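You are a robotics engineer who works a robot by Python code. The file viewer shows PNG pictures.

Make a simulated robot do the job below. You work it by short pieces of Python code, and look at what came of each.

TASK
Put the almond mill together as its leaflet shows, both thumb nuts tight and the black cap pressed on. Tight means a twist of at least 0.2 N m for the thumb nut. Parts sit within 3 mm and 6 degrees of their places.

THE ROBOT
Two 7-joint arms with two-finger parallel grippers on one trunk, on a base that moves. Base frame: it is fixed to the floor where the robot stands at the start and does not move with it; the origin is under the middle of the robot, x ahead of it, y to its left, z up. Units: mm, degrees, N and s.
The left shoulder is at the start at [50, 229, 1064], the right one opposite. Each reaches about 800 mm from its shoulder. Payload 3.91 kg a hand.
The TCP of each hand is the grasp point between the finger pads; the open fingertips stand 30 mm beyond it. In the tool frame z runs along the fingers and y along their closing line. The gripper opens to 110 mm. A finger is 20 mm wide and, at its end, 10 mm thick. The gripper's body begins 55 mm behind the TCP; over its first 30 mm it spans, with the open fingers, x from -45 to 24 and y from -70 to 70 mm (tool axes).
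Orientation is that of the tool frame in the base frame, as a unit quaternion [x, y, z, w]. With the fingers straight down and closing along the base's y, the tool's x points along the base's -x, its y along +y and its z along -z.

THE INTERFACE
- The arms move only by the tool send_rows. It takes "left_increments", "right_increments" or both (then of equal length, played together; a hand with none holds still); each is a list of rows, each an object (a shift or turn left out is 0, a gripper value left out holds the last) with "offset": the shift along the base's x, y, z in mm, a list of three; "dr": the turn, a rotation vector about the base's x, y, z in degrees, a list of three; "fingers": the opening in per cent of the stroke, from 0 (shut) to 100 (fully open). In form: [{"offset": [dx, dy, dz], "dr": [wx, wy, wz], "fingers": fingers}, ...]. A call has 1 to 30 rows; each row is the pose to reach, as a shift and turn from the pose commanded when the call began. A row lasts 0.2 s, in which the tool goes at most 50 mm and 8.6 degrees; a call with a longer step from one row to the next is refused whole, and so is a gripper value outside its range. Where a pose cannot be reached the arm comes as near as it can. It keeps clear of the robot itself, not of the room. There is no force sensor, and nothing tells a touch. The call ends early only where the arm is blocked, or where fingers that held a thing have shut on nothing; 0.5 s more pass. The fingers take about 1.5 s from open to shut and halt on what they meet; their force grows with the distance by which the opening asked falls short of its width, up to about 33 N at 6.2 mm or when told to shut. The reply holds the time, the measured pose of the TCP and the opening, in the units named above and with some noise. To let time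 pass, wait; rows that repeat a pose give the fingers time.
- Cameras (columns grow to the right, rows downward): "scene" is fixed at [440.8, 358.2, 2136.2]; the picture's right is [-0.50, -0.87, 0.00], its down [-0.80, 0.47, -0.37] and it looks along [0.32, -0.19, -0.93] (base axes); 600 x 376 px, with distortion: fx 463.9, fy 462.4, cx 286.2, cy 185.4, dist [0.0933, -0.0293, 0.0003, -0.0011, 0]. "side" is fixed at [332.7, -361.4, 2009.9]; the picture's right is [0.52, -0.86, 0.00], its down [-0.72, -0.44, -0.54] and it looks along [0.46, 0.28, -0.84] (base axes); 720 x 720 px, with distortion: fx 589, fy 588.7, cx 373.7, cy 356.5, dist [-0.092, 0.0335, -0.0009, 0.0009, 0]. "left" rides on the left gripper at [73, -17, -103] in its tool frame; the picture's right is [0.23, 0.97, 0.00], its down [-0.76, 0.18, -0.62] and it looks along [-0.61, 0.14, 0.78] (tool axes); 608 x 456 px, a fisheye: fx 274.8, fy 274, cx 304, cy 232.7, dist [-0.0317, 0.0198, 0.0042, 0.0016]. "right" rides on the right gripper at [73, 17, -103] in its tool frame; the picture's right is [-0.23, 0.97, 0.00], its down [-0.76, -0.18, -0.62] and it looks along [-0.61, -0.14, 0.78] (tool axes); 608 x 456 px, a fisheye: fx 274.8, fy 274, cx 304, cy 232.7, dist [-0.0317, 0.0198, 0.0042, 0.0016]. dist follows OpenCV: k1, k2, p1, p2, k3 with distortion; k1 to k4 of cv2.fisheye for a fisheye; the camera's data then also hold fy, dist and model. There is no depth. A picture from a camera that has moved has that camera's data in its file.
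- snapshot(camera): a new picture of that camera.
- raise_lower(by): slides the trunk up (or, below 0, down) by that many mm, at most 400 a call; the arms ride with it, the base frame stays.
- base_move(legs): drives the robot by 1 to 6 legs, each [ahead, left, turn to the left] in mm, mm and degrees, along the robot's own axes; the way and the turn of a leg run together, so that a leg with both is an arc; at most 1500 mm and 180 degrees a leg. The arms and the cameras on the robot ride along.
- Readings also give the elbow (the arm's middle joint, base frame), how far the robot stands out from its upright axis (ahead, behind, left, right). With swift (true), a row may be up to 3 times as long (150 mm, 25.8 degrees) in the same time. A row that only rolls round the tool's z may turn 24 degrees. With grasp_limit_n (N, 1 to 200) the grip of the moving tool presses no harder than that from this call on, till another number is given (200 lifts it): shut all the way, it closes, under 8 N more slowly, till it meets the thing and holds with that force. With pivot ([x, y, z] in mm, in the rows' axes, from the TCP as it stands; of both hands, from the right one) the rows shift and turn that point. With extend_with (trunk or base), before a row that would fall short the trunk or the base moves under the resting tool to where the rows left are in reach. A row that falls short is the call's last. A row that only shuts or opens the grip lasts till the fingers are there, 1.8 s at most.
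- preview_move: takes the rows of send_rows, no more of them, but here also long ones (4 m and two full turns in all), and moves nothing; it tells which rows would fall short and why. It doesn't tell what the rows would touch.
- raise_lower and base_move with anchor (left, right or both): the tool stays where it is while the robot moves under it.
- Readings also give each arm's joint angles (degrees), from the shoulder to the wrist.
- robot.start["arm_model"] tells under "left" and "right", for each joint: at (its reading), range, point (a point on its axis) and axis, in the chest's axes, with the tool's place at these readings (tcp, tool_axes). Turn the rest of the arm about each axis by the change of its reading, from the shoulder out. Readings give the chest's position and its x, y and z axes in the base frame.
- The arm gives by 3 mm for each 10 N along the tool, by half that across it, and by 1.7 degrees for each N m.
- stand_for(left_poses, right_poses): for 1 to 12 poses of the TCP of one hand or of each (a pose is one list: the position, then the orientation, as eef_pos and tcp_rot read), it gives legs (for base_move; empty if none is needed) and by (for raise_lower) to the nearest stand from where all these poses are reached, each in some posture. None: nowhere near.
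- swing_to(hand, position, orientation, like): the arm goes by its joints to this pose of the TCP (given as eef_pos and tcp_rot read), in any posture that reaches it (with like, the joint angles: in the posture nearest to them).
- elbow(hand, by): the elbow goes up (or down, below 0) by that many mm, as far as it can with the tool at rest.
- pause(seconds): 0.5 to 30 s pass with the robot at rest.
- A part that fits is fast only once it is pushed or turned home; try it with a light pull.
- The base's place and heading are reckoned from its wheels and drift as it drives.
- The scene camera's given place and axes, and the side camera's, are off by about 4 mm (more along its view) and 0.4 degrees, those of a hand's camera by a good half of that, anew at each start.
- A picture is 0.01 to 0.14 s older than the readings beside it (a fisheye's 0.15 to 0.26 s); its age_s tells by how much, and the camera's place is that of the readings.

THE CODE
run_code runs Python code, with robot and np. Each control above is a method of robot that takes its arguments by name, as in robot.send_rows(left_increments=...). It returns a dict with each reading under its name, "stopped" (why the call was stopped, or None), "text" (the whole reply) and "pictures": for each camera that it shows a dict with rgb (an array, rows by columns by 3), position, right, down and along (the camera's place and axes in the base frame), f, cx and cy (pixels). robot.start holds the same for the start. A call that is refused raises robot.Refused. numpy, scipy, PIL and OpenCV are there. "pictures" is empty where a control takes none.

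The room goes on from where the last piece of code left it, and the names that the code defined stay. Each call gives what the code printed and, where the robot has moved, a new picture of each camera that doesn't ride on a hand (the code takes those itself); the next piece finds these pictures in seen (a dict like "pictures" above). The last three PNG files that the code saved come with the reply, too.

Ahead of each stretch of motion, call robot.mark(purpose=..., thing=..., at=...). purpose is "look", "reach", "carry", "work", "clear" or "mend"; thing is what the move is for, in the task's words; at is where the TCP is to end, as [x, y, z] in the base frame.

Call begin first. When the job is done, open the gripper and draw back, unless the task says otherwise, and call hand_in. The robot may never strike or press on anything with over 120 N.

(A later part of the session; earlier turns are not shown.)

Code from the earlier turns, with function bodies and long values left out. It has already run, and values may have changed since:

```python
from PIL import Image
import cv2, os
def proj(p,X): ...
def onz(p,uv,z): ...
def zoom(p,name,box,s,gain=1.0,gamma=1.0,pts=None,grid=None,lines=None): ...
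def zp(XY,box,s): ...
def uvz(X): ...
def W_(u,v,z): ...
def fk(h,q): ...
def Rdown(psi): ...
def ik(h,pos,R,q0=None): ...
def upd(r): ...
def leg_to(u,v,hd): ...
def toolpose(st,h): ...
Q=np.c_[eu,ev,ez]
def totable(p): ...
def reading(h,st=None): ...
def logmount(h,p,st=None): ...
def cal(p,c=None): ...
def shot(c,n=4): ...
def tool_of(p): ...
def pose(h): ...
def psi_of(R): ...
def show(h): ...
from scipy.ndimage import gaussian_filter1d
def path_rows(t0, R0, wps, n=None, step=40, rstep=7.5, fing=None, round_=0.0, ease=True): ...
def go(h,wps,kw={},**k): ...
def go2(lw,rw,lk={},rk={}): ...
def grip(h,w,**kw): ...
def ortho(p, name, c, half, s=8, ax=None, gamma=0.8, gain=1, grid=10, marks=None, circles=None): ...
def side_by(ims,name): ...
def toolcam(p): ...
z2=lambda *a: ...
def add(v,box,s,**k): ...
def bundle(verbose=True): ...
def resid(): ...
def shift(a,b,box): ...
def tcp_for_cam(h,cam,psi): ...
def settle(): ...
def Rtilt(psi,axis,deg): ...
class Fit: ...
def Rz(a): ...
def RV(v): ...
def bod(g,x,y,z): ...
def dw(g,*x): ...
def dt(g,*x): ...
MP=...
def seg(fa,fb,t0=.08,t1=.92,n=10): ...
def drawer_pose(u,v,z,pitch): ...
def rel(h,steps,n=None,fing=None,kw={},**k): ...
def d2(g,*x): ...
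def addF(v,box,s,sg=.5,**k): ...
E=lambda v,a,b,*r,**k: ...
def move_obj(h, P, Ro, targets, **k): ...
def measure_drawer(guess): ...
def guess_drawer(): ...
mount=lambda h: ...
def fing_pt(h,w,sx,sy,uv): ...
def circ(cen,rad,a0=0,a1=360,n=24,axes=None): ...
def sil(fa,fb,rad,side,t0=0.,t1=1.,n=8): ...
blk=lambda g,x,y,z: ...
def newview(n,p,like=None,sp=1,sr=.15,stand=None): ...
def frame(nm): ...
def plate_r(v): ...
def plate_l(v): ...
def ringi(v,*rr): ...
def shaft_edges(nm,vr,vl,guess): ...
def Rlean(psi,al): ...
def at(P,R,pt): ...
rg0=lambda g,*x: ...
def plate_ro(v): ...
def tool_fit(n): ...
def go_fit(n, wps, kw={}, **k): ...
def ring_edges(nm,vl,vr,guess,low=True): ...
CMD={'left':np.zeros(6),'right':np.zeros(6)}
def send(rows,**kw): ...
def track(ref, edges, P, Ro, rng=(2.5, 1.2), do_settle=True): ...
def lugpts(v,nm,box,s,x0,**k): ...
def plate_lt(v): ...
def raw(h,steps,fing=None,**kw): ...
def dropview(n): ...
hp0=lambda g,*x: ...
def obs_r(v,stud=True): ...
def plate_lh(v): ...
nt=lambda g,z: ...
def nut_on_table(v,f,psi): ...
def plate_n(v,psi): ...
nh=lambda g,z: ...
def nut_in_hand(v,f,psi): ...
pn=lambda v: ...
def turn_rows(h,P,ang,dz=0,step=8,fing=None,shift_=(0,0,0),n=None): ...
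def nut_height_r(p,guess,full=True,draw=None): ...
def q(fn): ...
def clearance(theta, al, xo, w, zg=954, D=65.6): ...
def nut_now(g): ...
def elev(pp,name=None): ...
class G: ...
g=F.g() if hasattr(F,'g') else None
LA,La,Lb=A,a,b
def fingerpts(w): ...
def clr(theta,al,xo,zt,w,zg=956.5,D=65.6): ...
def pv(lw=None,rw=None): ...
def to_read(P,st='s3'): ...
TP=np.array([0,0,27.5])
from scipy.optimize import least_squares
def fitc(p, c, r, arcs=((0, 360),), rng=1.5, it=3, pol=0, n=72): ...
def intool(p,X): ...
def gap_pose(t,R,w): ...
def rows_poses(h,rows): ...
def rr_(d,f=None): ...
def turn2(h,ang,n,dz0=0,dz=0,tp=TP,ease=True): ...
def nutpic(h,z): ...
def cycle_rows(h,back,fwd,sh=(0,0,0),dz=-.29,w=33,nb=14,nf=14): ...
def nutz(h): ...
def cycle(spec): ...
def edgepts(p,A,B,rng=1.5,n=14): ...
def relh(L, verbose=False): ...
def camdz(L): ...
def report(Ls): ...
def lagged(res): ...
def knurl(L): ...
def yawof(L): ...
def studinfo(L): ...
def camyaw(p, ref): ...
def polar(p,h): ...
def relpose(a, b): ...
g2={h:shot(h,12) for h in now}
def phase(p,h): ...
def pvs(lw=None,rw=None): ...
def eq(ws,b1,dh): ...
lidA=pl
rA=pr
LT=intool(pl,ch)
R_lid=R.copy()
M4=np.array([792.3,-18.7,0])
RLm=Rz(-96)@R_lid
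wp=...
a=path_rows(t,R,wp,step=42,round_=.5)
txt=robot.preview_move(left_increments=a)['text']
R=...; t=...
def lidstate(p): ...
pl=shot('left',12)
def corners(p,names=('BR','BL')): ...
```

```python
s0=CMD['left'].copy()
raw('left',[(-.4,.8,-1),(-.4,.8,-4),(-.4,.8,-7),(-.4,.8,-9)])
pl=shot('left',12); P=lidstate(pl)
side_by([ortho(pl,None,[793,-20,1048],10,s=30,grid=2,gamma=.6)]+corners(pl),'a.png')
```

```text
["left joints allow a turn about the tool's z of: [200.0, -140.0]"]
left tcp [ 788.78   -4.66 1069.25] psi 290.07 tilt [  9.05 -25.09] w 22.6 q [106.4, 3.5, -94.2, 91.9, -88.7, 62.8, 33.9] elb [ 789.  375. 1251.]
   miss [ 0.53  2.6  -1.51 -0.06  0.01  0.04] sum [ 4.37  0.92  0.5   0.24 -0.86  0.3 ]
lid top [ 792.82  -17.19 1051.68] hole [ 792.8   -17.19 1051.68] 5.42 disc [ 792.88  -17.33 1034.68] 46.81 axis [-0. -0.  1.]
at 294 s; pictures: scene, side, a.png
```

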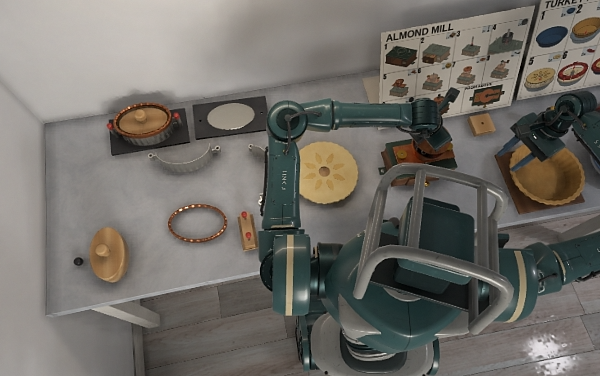

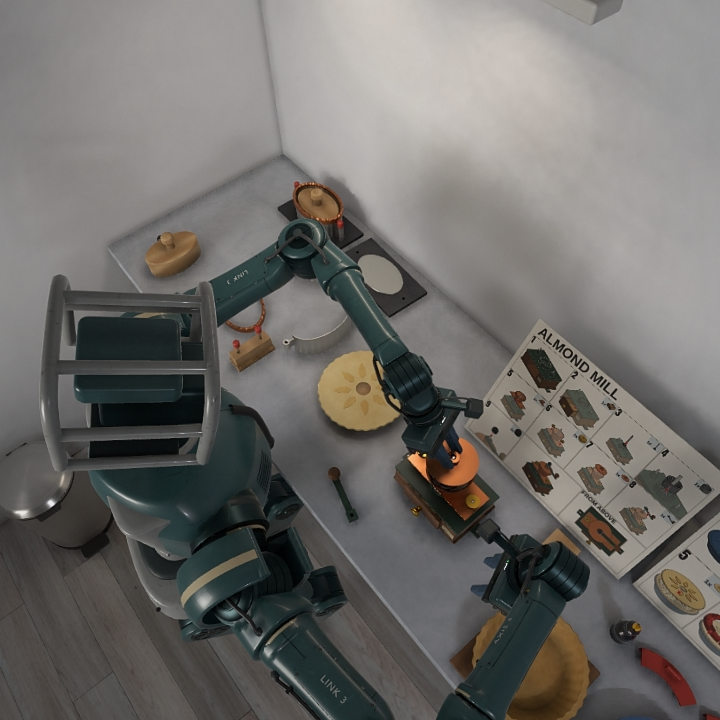

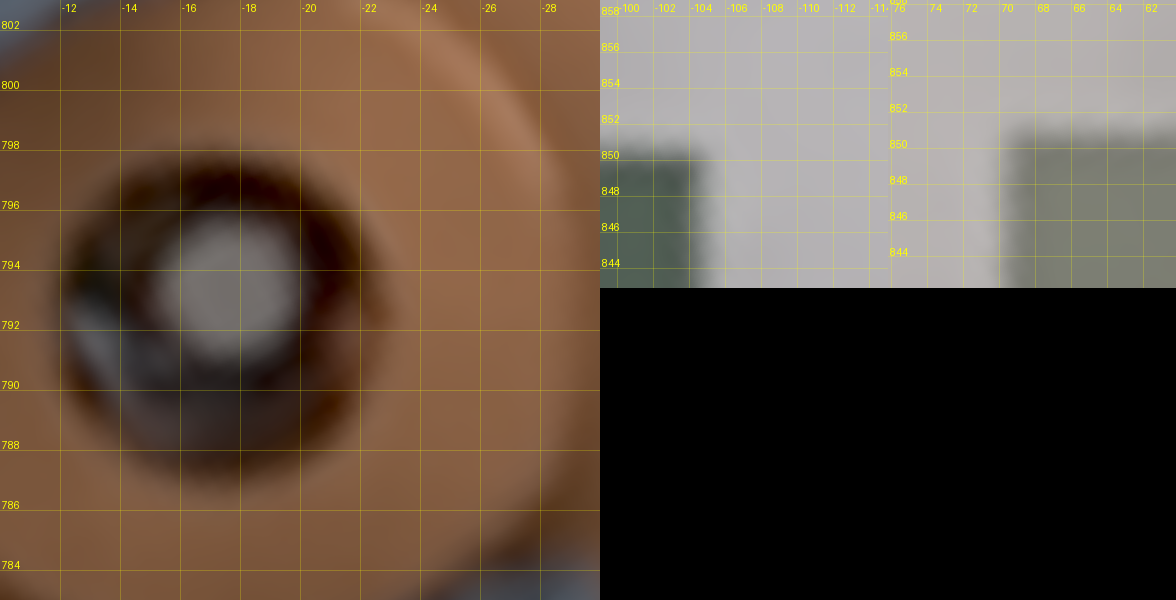

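```python
raw('left',[(.3,-.6,-3),(.3,-.6,-7),(.3,-.6,-10),(.3,-.6,-12)])
if CMD['left'][2]<3.5:
    raw('left',[(0,0,-5),(0,0,-10),(0,0,-13)])
pl=shot('left',12); P=lidstate(pl)
side_by([ortho(pl,None,[793,-20,1036],10,s=30,grid=2,gamma=.6)]+corners(pl),'a.png')
pr=shot('right',8); zoom(pr,'b.png',(420,0,540,60),9,gamma=.7)
```

```text
["left joints allow a turn about the tool's z of: [200.0, -190.0]"]
left tcp [ 788.81   -5.73 1057.98] psi 290.16 tilt [  9.06 -25.  ] w 22.6 q [105.3, 3.4, -95.2, 92.2, -90.0, 61.8, 34.3] elb [ 790.  373. 1243.]
   miss [-0.28 -0.47  0.73  0.09  0.03  0.09] sum [ 4.09  0.46  1.22  0.33 -0.83  0.39]
["left joints allow a turn about the tool's z of: [200.0, -140.0]"]
left tcp [ 789.7    -6.13 1044.66] psi 289.92 tilt [  9.   -25.08] w 22.6 q [104.3, 3.3, -96.2, 92.7, -91.5, 60.7, 35.1] elb [ 794.  373. 1236.]
   miss [ 0.89 -0.4  -0.32 -0.05 -0.04 -0.22] sum [ 4.98  0.05  0.9   0.28 -0.87  0.17]
lid top [ 793.71  -18.66 1027.07] hole [ 793.86  -18.8  1027.07] 5.53 disc [ 793.75  -18.76 1010.07] 46.85 axis [-0. -0.  1.]
at 296 s; pictures: scene, side, a.png, b.png
```

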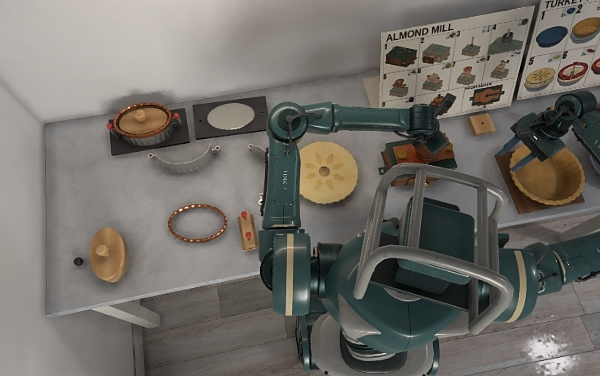

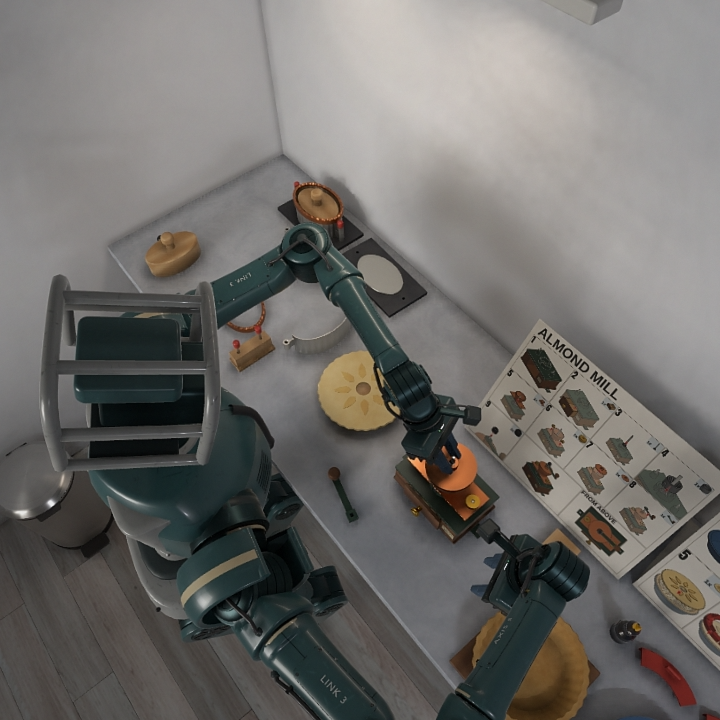

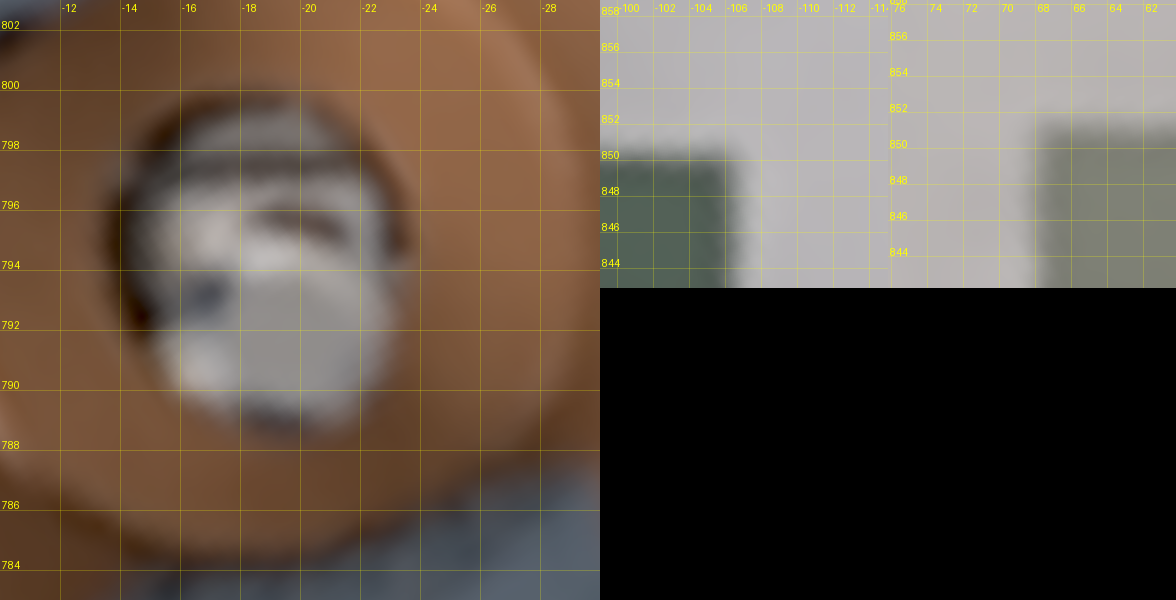

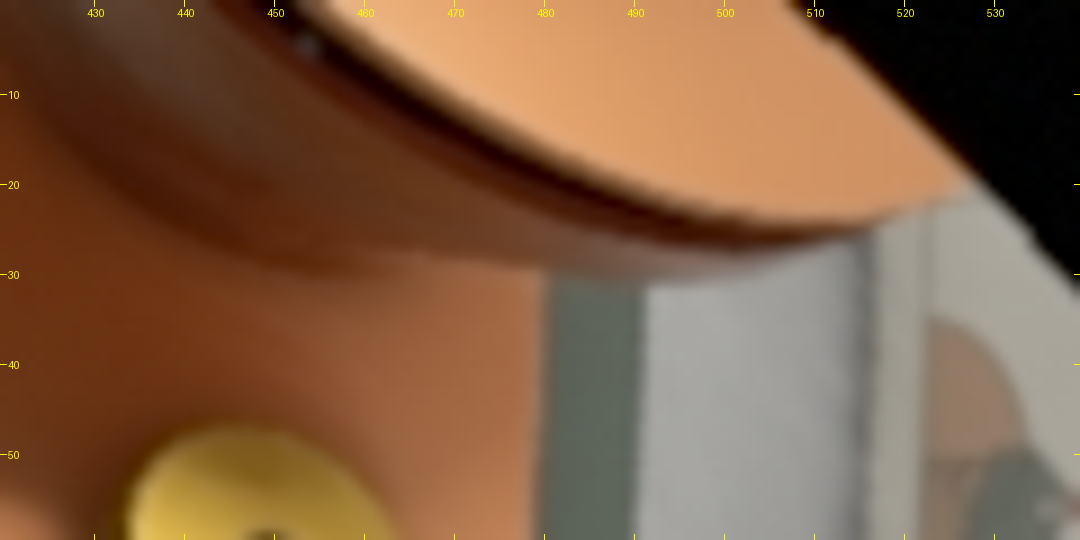

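```python
raw('left',[(-.4,-.7,-1.5),(-.4,-.7,-4),(-.4,-.7,-6),(-.4,-.7,-7.5)])
pl=shot('left',12); P=lidstate(pl)
side_by([ortho(pl,None,[793,-20,1036],10,s=30,grid=2,gamma=.6)]+corners(pl),'a.png')
pr=shot('right',8); zoom(pr,'b.png',(420,0,540,60),9,gamma=.7)
```

```text
["left joints allow a turn about the tool's z of: [200.0, -140.0]"]
left tcp [ 788.31   -5.72 1040.19] psi 290.12 tilt [  8.97 -25.1 ] w 22.6 q [103.8, 3.2, -96.7, 92.7, -92.2, 60.1, 35.6] elb [ 793.  371. 1232.]
   miss [-0.99  1.11  3.03 -0.04  0.1   0.14] sum [ 3.99  1.16  3.93  0.24 -0.77  0.31]
lid top [ 792.32  -18.26 1022.61] hole [ 792.37  -18.28 1022.61] 5.77 disc [ 792.32  -18.39 1005.61] 46.88 axis [ 0. -0.  1.]
at 297 s; pictures: scene, side, a.png, b.png
```

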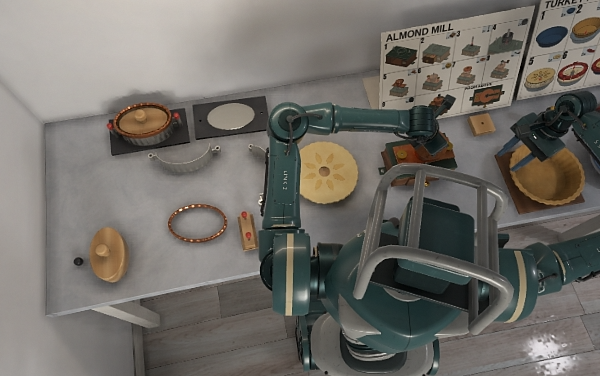

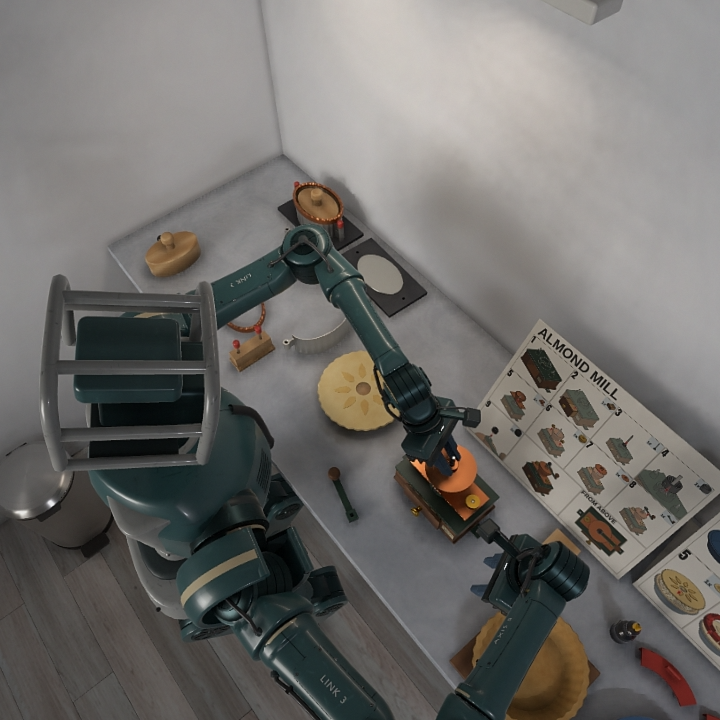

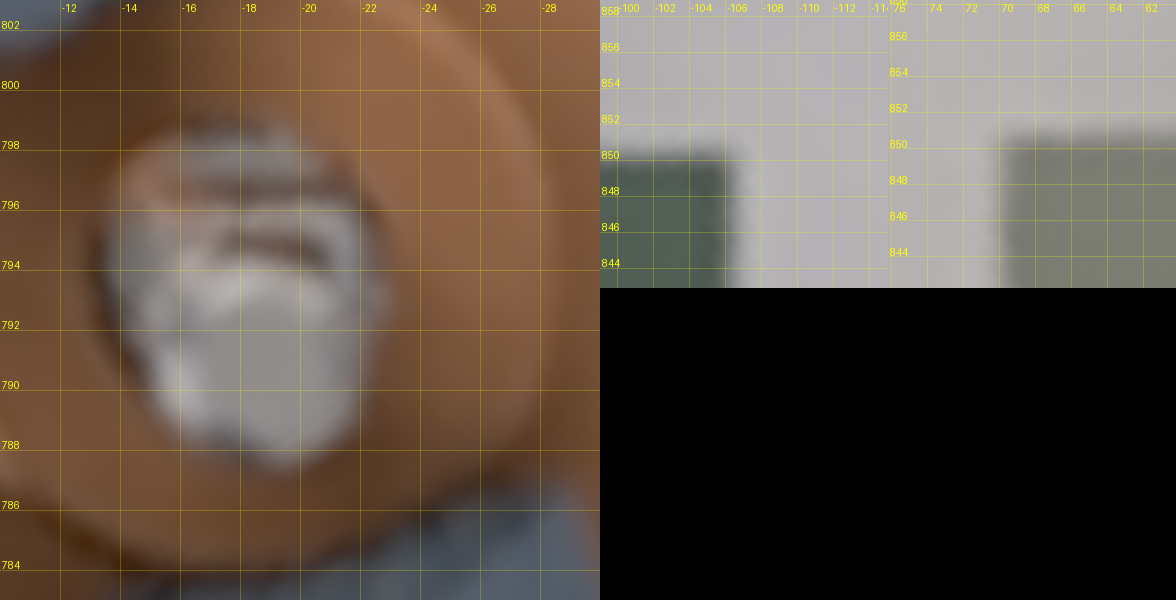

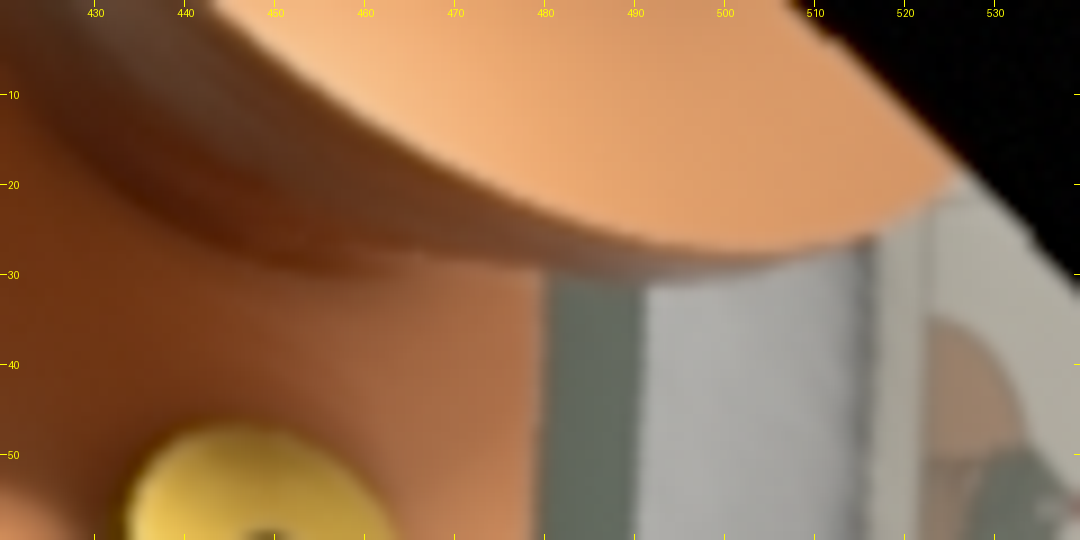

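```python
print(rA['position'],pr['position'],shift(rA,pr,(400,40,490,120)))
pp=dict(rA); pp['flt']=pr['flt']
C0=np.array([792.6,-18.7,0]); ang=np.radians(np.linspace(215,330,30)); U=np.c_[np.cos(ang),np.sin(ang),0*ang]
print('rim',fitc(rA,C0+[0,0,1002.7],46,arcs=((240,320),),rng=1.5,pol=-1,n=180))
def fitz(p,R_,z0):
    out=[]
    for u_ in U[7:25]:
        zs=z0+np.arange(-5,5.01,.1); uv=proj(p,C0+R_*u_+zs[:,None]*[0,0,1]).astype(np.float32); v=cv2.remap(p['flt'].astype(np.float32),uv[None,:,0],uv[None,:,1],cv2.INTER_CUBIC)[0].sum(1)
        out.append(zs[gaussian_filter1d(v,3,order=1).argmax()])
    return np.array(out).round(1)
print(fitz(rA,46,1002.7)); print(fitz(pp,46.9,1005))
o=Image.new('RGB',(1080,800)); o.paste(zoom(rA,'a.png',(420,0,540,44),9,gamma=.5),(0,0)); o.paste(zoom(pr,'a.png',(420,0,540,44),9,gamma=.5),(0,400)); o.save('a.png')
for v in ['l46','l45','l44','l37']:
    pass
ortho(pl,'b.png',LA+[-2,-6,0]+La*210+Lb*105,(215,100),s=2.8,ax=(La,Lb),grid=0)
```

```text
[ 708.65 -166.02 1157.38] [ 708.58 -165.83 1157.58] [-0.08  0.18]
rim (array([ 792.56,  -18.62, 1002.7 ]), np.float64(46.91946763174201), 0.09389315886028982, 40)
[1001.6 1001.8 1001.7 1001.4 1001.6 1001.2 1001.2 1001.2 1001.4 1001.1 1000.7 1000.9 1000.6 1000.5 1000.7 1000.4  998.9  999.4]
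[1003.8 1003.4 1004.  1004.  1004.  1004.2 1004.4 1004.2 1004.  1004.5 1004.3 1004.5 1004.5 1004.  1003.3 1005.4 1006.6 1003.9]
at 297 s; pictures: a.png, b.png
```

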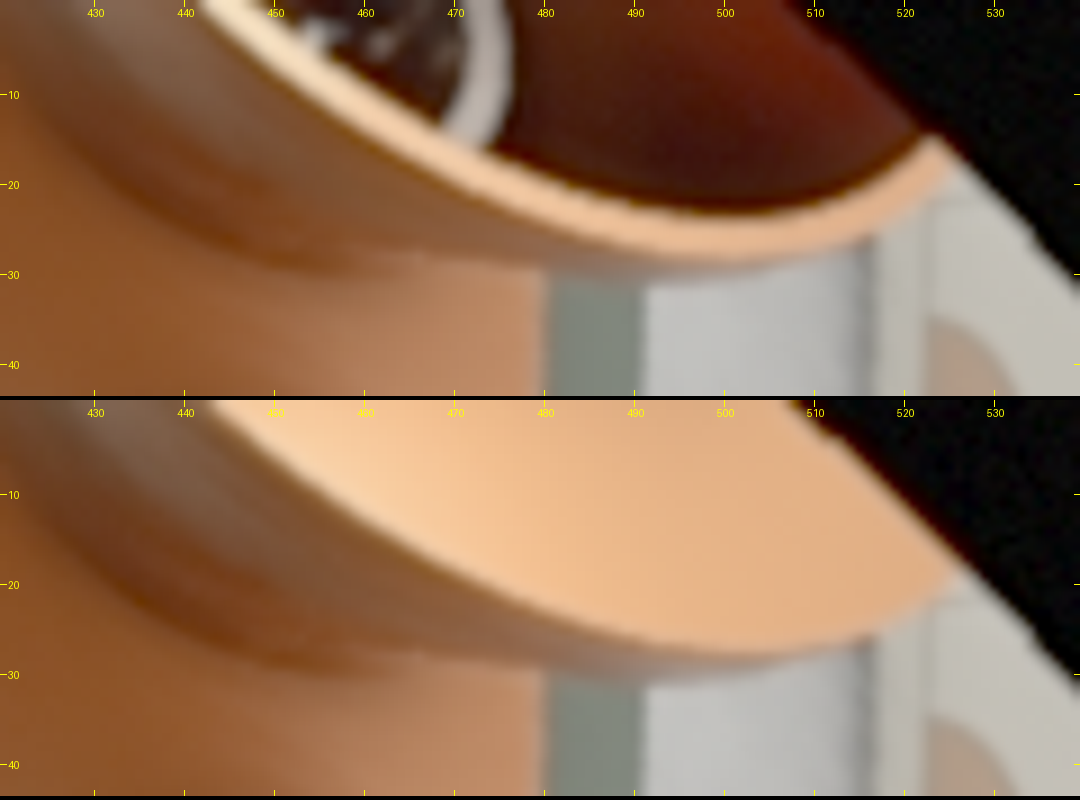

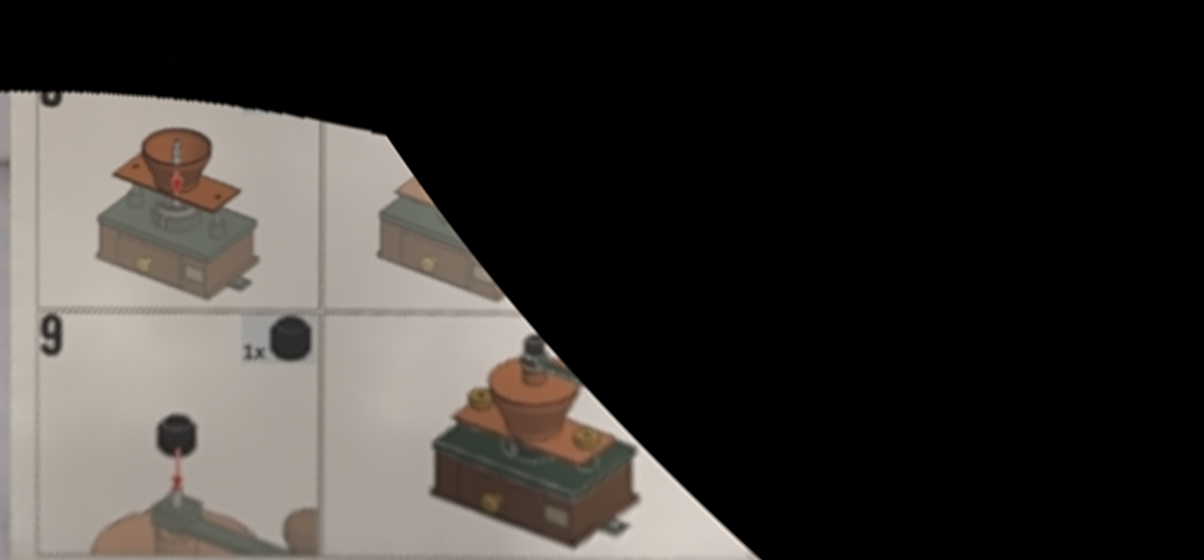

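```python
lidD=shot('left',24)
ims=[]
for p,c in ((g2['left'],[792.3,-17,1036]),(g2['right'],[792.3,-17,1036]),(lidD,[792.5,-18.4,1036])):
    uv=proj(p,c); print(uv,p['position']); ims.append(ortho(p,None,c,(13,13),s=16,grid=2,gamma=.6))
side_by(ims,'a.png')
side_by([zoom(g2['left'],'b.png',(140,0,230,110),7,gamma=.6),zoom(lidD,'b.png',(292,174,326,208),18,gamma=.8)],'b.png')
```

```text
[173.82  40.47] [ 799.28   32.06 1104.77]
[102.44 140.91] [ 808.52  -95.12 1106.89]
[309.7  190.15] [ 809.45  -14.52 1163.37]
at 297 s; pictures: a.png, b.png
```

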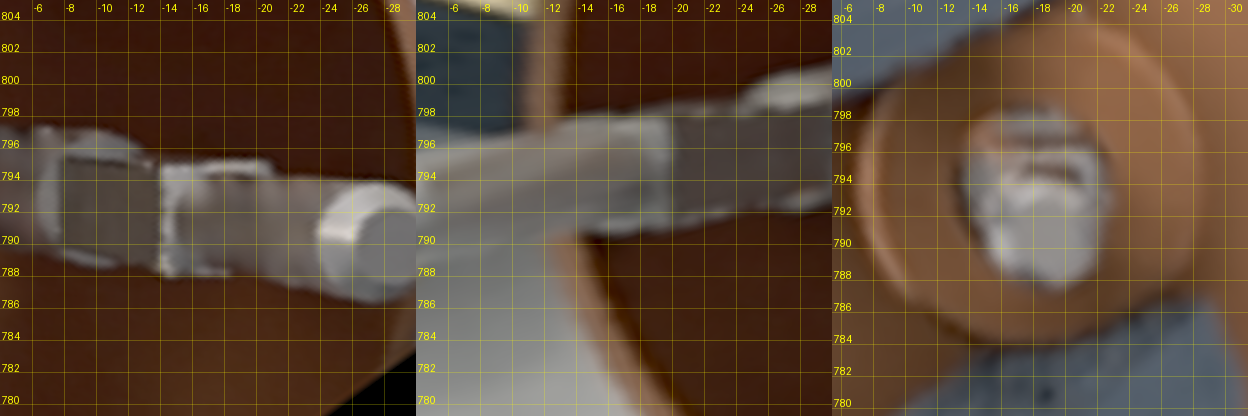

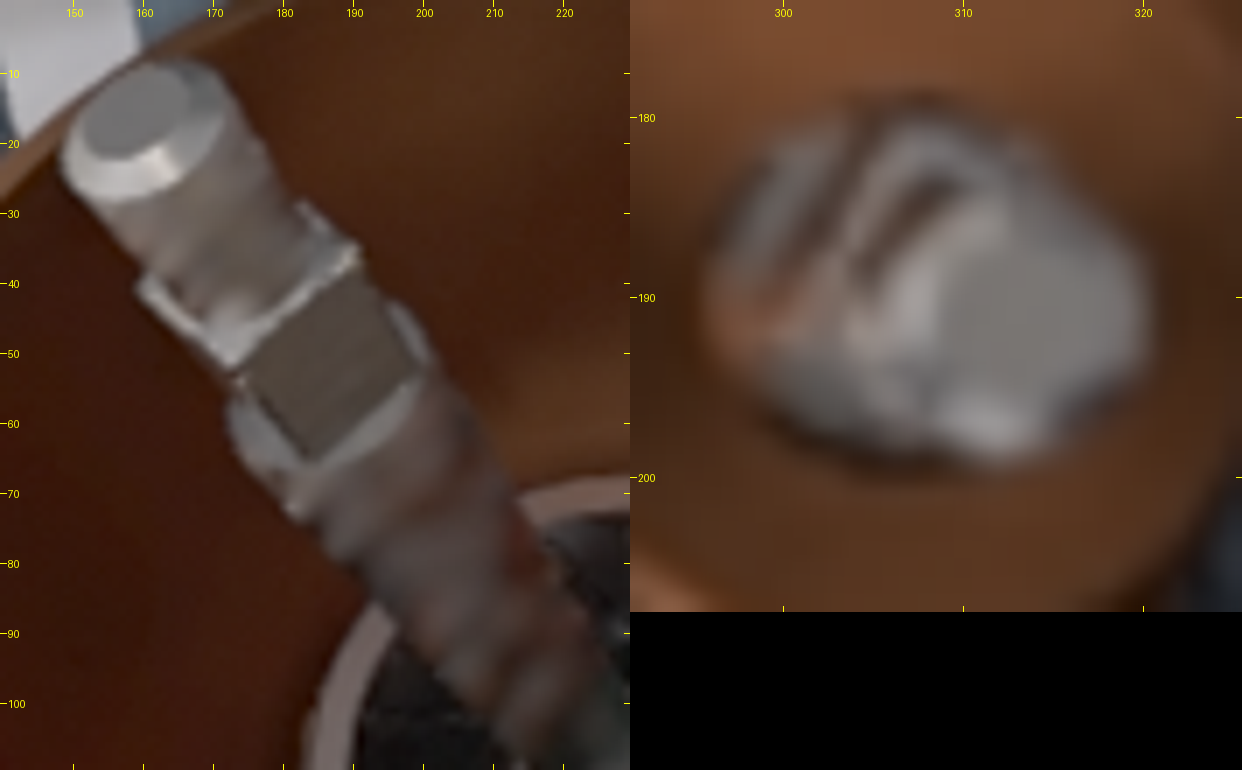

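```python
robot.mark(purpose='clear',thing='lid',at=W_(*(pose('left')[0]+[-14,38,30])).tolist())
send({'left':[rr_((0,0,1.5),38)]}) if False else grip('left',38)
tl,Rl=pose('left'); tr,Rr=pose('right'); CAP=np.array([693.4,964.2,870]); CH=np.array([621.4,62.4,868.]); TC=np.array([0,0,30.]); RC=Rlean(165.3,20)
lw=[(tl+[-14,38,32],Rl),at([800,450,1075],Rlean(280,12),TP),at(CAP+[10,-35,150],Rdown(270),TP),at(CAP+[0,0,105],Rdown(270),TP),at(CAP+[0,0,36],Rdown(270),TP)]
rw=[at([645,-90,985],Rlean(135,20),TC),at(CH+[0,-15,60],Rlean(162,20),TC),at(CH+[0,0,28],RC,TC)]
a=path_rows(tl,Rl,lw,step=44,round_=.4); b=path_rows(tr,Rr,rw,n=len(a),round_=.4,fing=33); print(len(a))
print((tl+np.array([Q.T@r_['offset'] for r_ in a]))[[0,1,2,3,-7,-6,-5,-4,-3,-2,-1]])
txt=robot.preview_move(left_increments=a,right_increments=b)['text']; print(txt)
if txt.startswith('every') and len(a)<=30:
    robot.mark(purpose='reach',thing='crank and black cap',at=W_(*at(CH,RC,TC)[0]).tolist())
    send({'left':a,'right':b}); settle(); pl=shot('left',12); pr=shot('right',12)
    zoom(pl,'a.png',(130,20,480,330),3.2,gamma=.7); zoom(pr,'b.png',(130,20,480,330),3.2,gamma=.7)
```

```text
["left joints allow a turn about the tool's z of: [200.0, -140.0]"]
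left tcp [ 789.91   -6.63 1036.44] psi 290.09 tilt [  9.01 -25.24] w 37.8 q [103.5, 3.2, -96.9, 92.7, -92.4, 59.9, 35.6] elb [ 794.  373. 1238.]
   miss [ 1.6  -0.9  -3.75 -0.16 -0.06 -0.03] sum [ 5.59  0.26  0.18  0.07 -0.83  0.28]
27
[[ 785.84    4.56 1045.76]
 [ 778.7    29.79 1063.13]
 [ 778.07   70.51 1071.48]
 [ 780.39  113.58 1074.92]
 [ 721.86  837.74 1058.01]
 [ 713.35  879.9  1053.16]
 [ 704.93  920.6  1045.66]
 [ 697.35  950.35 1019.24]
 [ 693.57  963.61  980.9 ]
 [ 693.4   964.2   948.65]
 [ 693.4   964.2   933.5 ]]
every row is in reach
["left joints allow a turn about the tool's z of: [40.0, -300.0]", "right joints allow a turn about the tool's z of: [290.0, -80.0]"]
left tcp [694.42 962.85 931.32] psi 270.08 tilt [ 0.04 -0.21] w 37.8 q [83.3, 108.6, -98.0, 55.4, -79.8, 79.5, -131.7] elb [ 486.  752. 1172.]
   miss [ 1.02 -1.35 -2.18 -0.21 -0.04  0.08] sum [ 6.61 -1.09 -2.   -0.14 -0.88  0.36]
right tcp [631.77  60.36 923.33] psi 165.15 tilt [-18.86   5.  ] w 33.3 q [104.9, 34.7, -119.3, 127.4, -70.9, 66.9, -96.5] elb [ 619. -222. 1224.]
   miss [ 0.44  0.57 -0.86 -0.03 -0.08 -0.15] sum [ 2.71 -0.67  1.67 -0.5  -0.04 -0.14]
at 304 s; pictures: scene, side, a.png, b.png
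```

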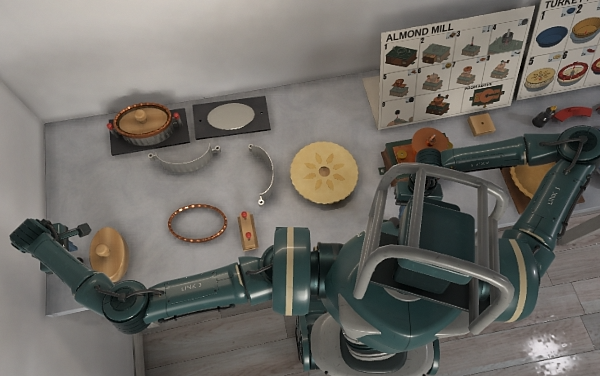

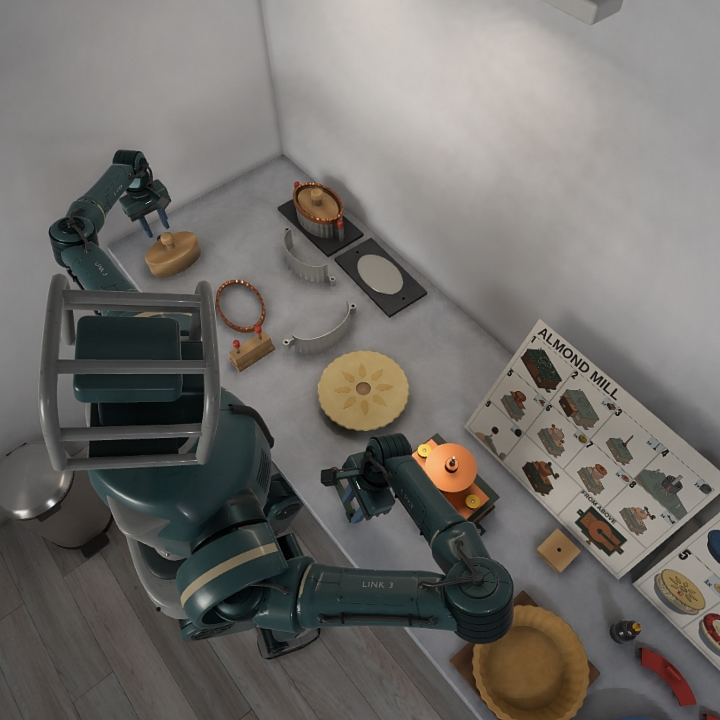

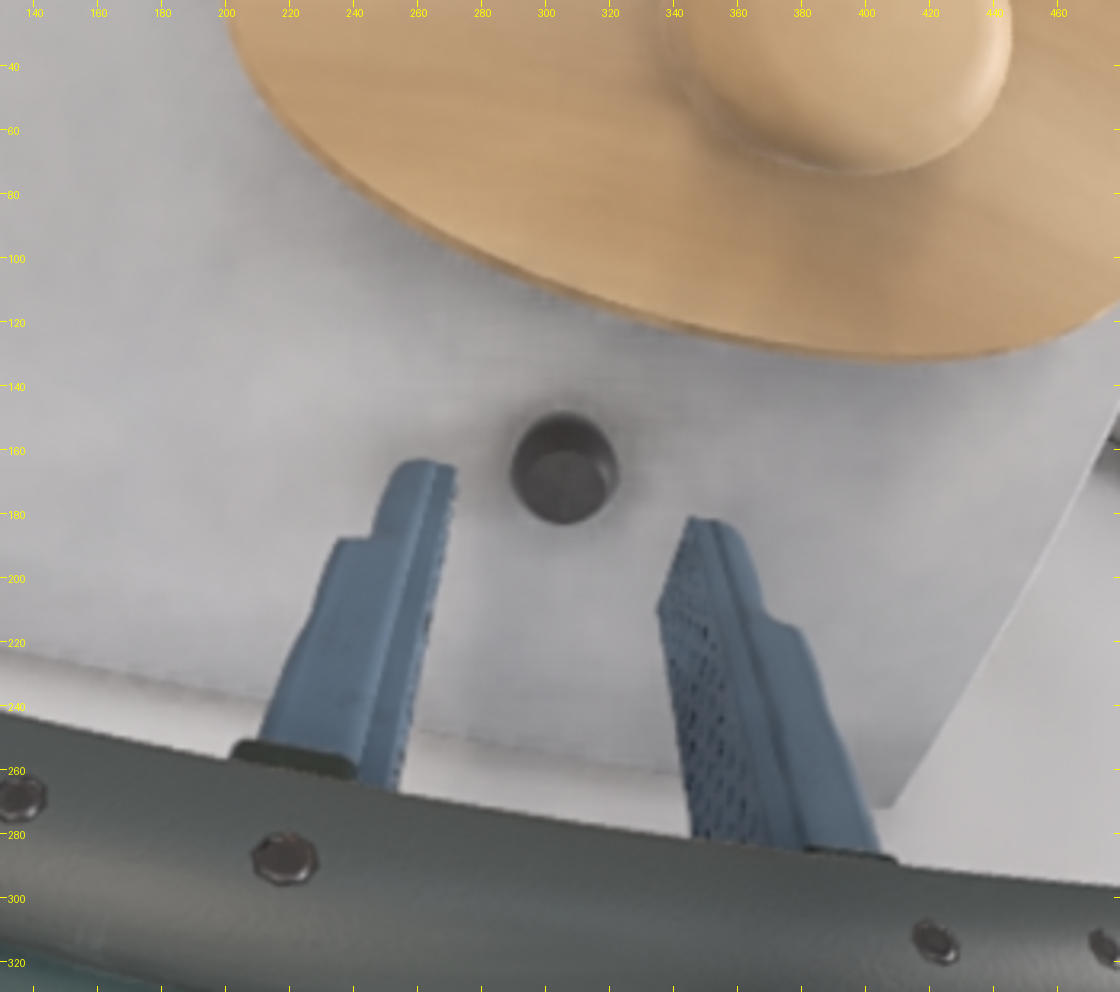

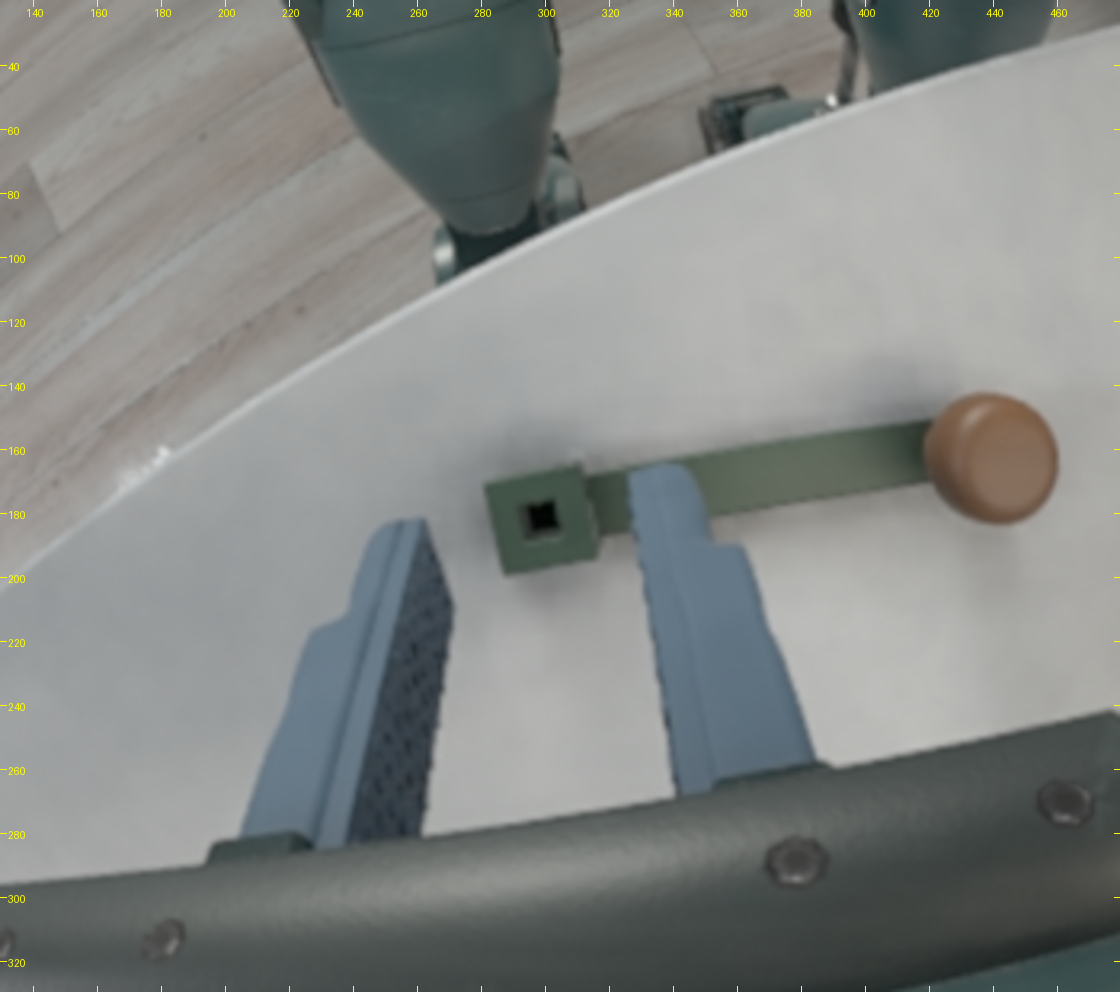

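```python
capA=shot('left',24); crA=shot('right',24)
side_by([zoom(capA,'a.png',(282,142,330,190),12,gamma=.55),zoom(lidA,'a.png',(86,198,128,240),13.7,gamma=.55)],'a.png')
ortho(crA,'b.png',[630,95,871.7],(55,25),s=11,grid=5,gamma=.6); print(crA['position'],capA['position'])
ortho(lidD,'c.png',LA+[-2,-6,0]+La*75+Lb*50,(45,45),s=11,ax=(La,Lb),grid=0,gamma=.5)
```

```text
[ 605.12   87.69 1044.9 ] [ 711.05  892.04 1033.88]
at 304 s; pictures: a.png, b.png, c.png
```

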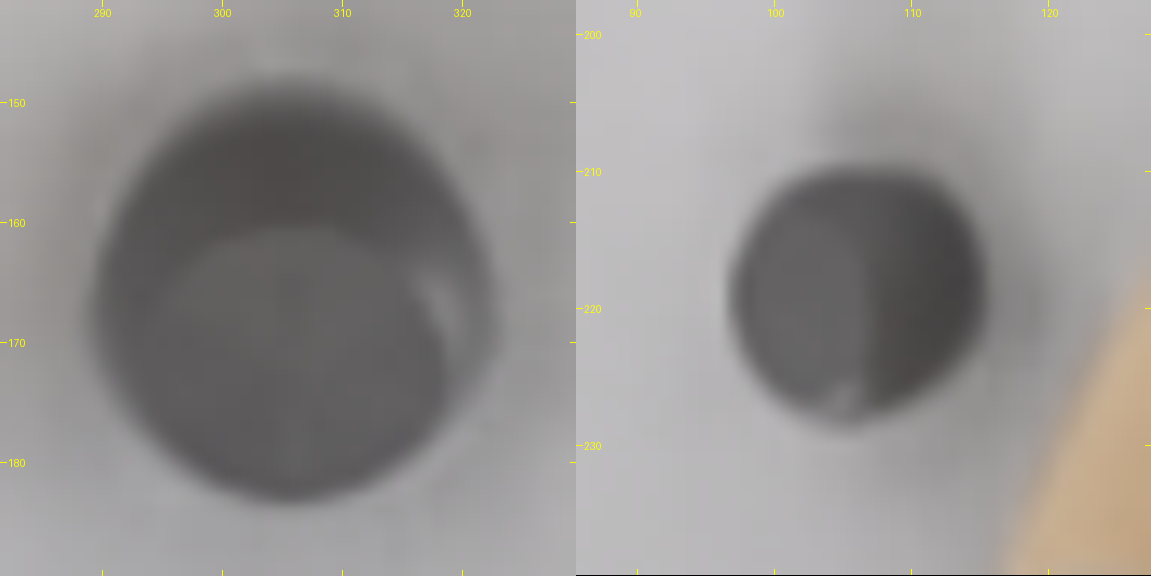

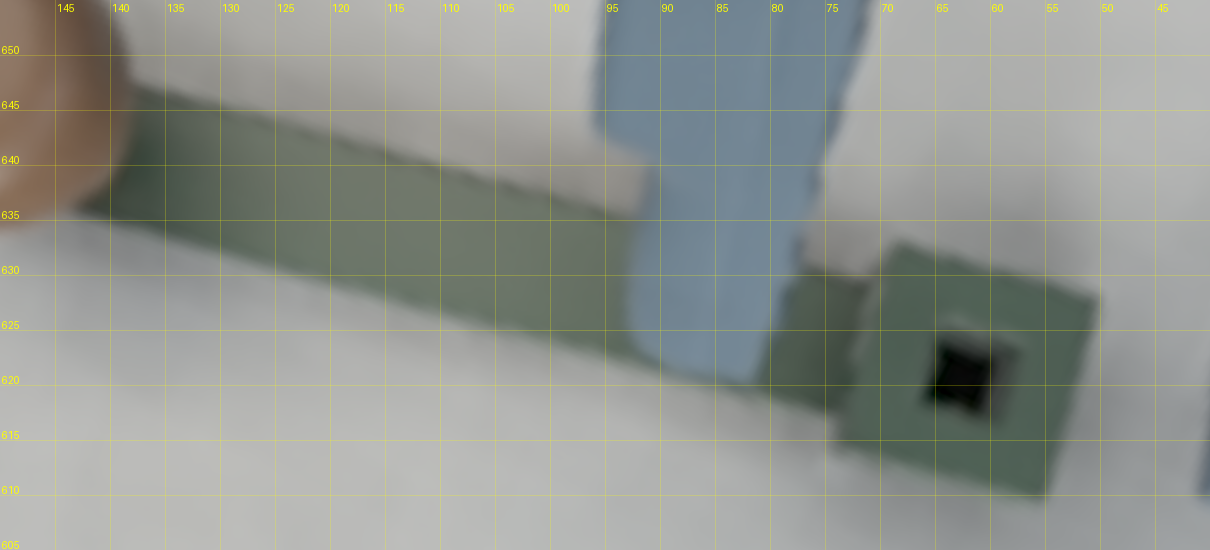

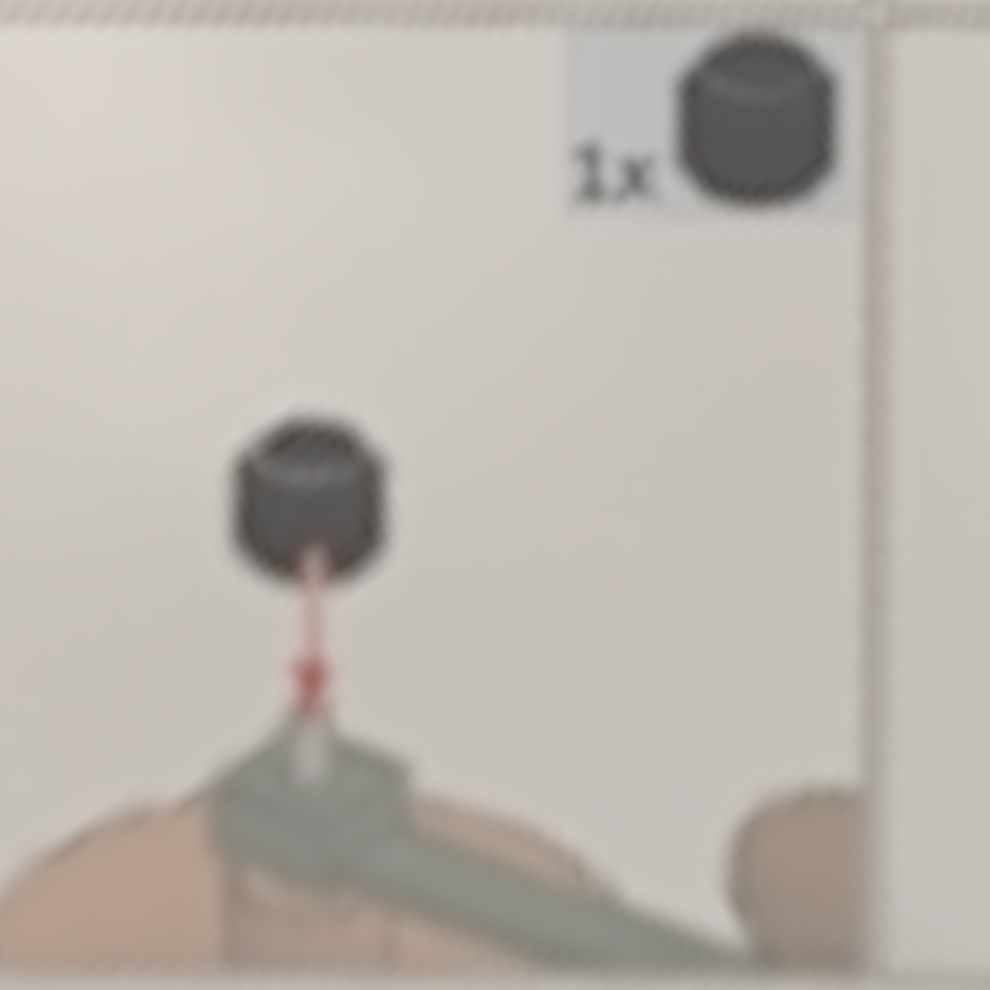

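```python
from scipy.spatial import ConvexHull
def blob_edge(p,cen,r0,r1,angs):
    out=[]; rs=np.arange(r0,r1,.1); im=p['flt'].mean(2).astype(np.float32)
    for a_ in np.radians(angs):
        uv=(np.array(cen)+rs[:,None]*[np.cos(a_),np.sin(a_)]).astype(np.float32); v=cv2.remap(im,uv[None,:,0],uv[None,:,1],cv2.INTER_CUBIC)[0]
        out.append(uv[gaussian_filter1d(v,5,order=1).argmax()])
    return np.array(out)
Uc=np.c_[np.cos(np.radians(np.arange(0,360,6))),np.sin(np.radians(np.arange(0,360,6))),np.zeros(60)]
def cap_pts(c,sh,Ro=np.eye(3)):
    rb,R_,z2,rt,H=sh; return np.vstack([c+(r_*Uc+[0,0,z_])@Ro.T for r_,z_ in ((rb,0),(R_,z2),(rt,H))])
def hull_d(p,X,E_): eqs=ConvexHull(proj(p,X)).equations; return (E_@eqs[:,:2].T+eqs[:,2]).max(1)
EA=blob_edge(capA,(306,166),13.8,21,np.arange(0,360,10)); EB=blob_edge(lidA,(106,219),6.5,13,np.arange(0,360,15))
TA=np.array([zp(xy,(282,142),12) for xy in ((290,226),(350,236),(230,238),(180,278),(400,280),(435,330),(447,380))])
def f(x):
    c=np.array([x[0],x[1],860.3]); sh=x[2:7]; c2=np.array([x[7],x[8],861.5])
    return np.r_[hull_d(capA,cap_pts(c,sh),EA),hull_d(lidA,cap_pts(c2,sh),EB),hull_d(capA,c+sh[3]*Uc+[0,0,sh[4]],TA)]
s=least_squares(f,[693,964,9.5,10.5,14,8,17.5,693,964],loss='soft_l1',f_scale=.2); print(s.x,np.abs(s.fun).mean()); CS=s.x[2:7]; CAPm=s.x[:2]
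show('left')
```

```text
[692.91 964.65   9.59  11.    11.32   7.83  16.74 693.05 966.3 ] 0.17530313806967598
left tcp [694.55 962.73 931.75] psi 270.08 tilt [ 0.03 -0.19] w 37.8 q [83.3, 108.6, -97.9, 55.4, -79.8, 79.6, -131.7] elb [ 486.  752. 1172.]
at 304 s; pictures: none, as the robot has not moved
```

```python
dl=np.array([-1.0,2.0,-39.0]); dr_=np.array([-.8,-2.0,-27.6])
L_=[rr_(dl*[1,1,f]) for f in (.3,.65,.9,1)]; R_=[rr_(dr_*[1,1,f]) for f in (.3,.65,.9,1)]
r=send({'left':L_,'right':R_})
pl=shot('left',12); pr=shot('right',12); t,R=tool_of(pr); print(t+R@TC)
side_by([zoom(pl,'a.png',(240,130,370,260),4.5,gamma=.7),zoom(pr,'a.png',(235,130,365,260),4.5,gamma=.7)],'a.png')
```

```text
["left joints allow a turn about the tool's z of: [40.0, -310.0]", "right joints allow a turn about the tool's z of: [280.0, -70.0]"]
left tcp [691.79 967.23 893.61] psi 270.19 tilt [ 0.09 -0.2 ] w 37.8 q [84.5, 106.3, -107.6, 52.4, -74.1, 73.1, -134.0] elb [ 497.  751. 1167.]
   miss [-1.76  2.5   0.87 -0.01 -0.06  0.11] sum [ 4.85  1.41 -1.13 -0.15 -0.94  0.47]
right tcp [630.24  58.5  895.1 ] psi 165.14 tilt [-18.93   4.99] w 33.3 q [101.4, 34.1, -121.6, 126.3, -75.3, 64.6, -96.2] elb [ 620. -217. 1211.]
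   miss [-0.75  0.33 -0.84 -0.02  0.1   0.01] sum [ 1.96 -0.34  0.83 -0.53  0.06 -0.13]
[620.33  61.12 866.9 ]
at 305 s; pictures: scene, side, a.png
```

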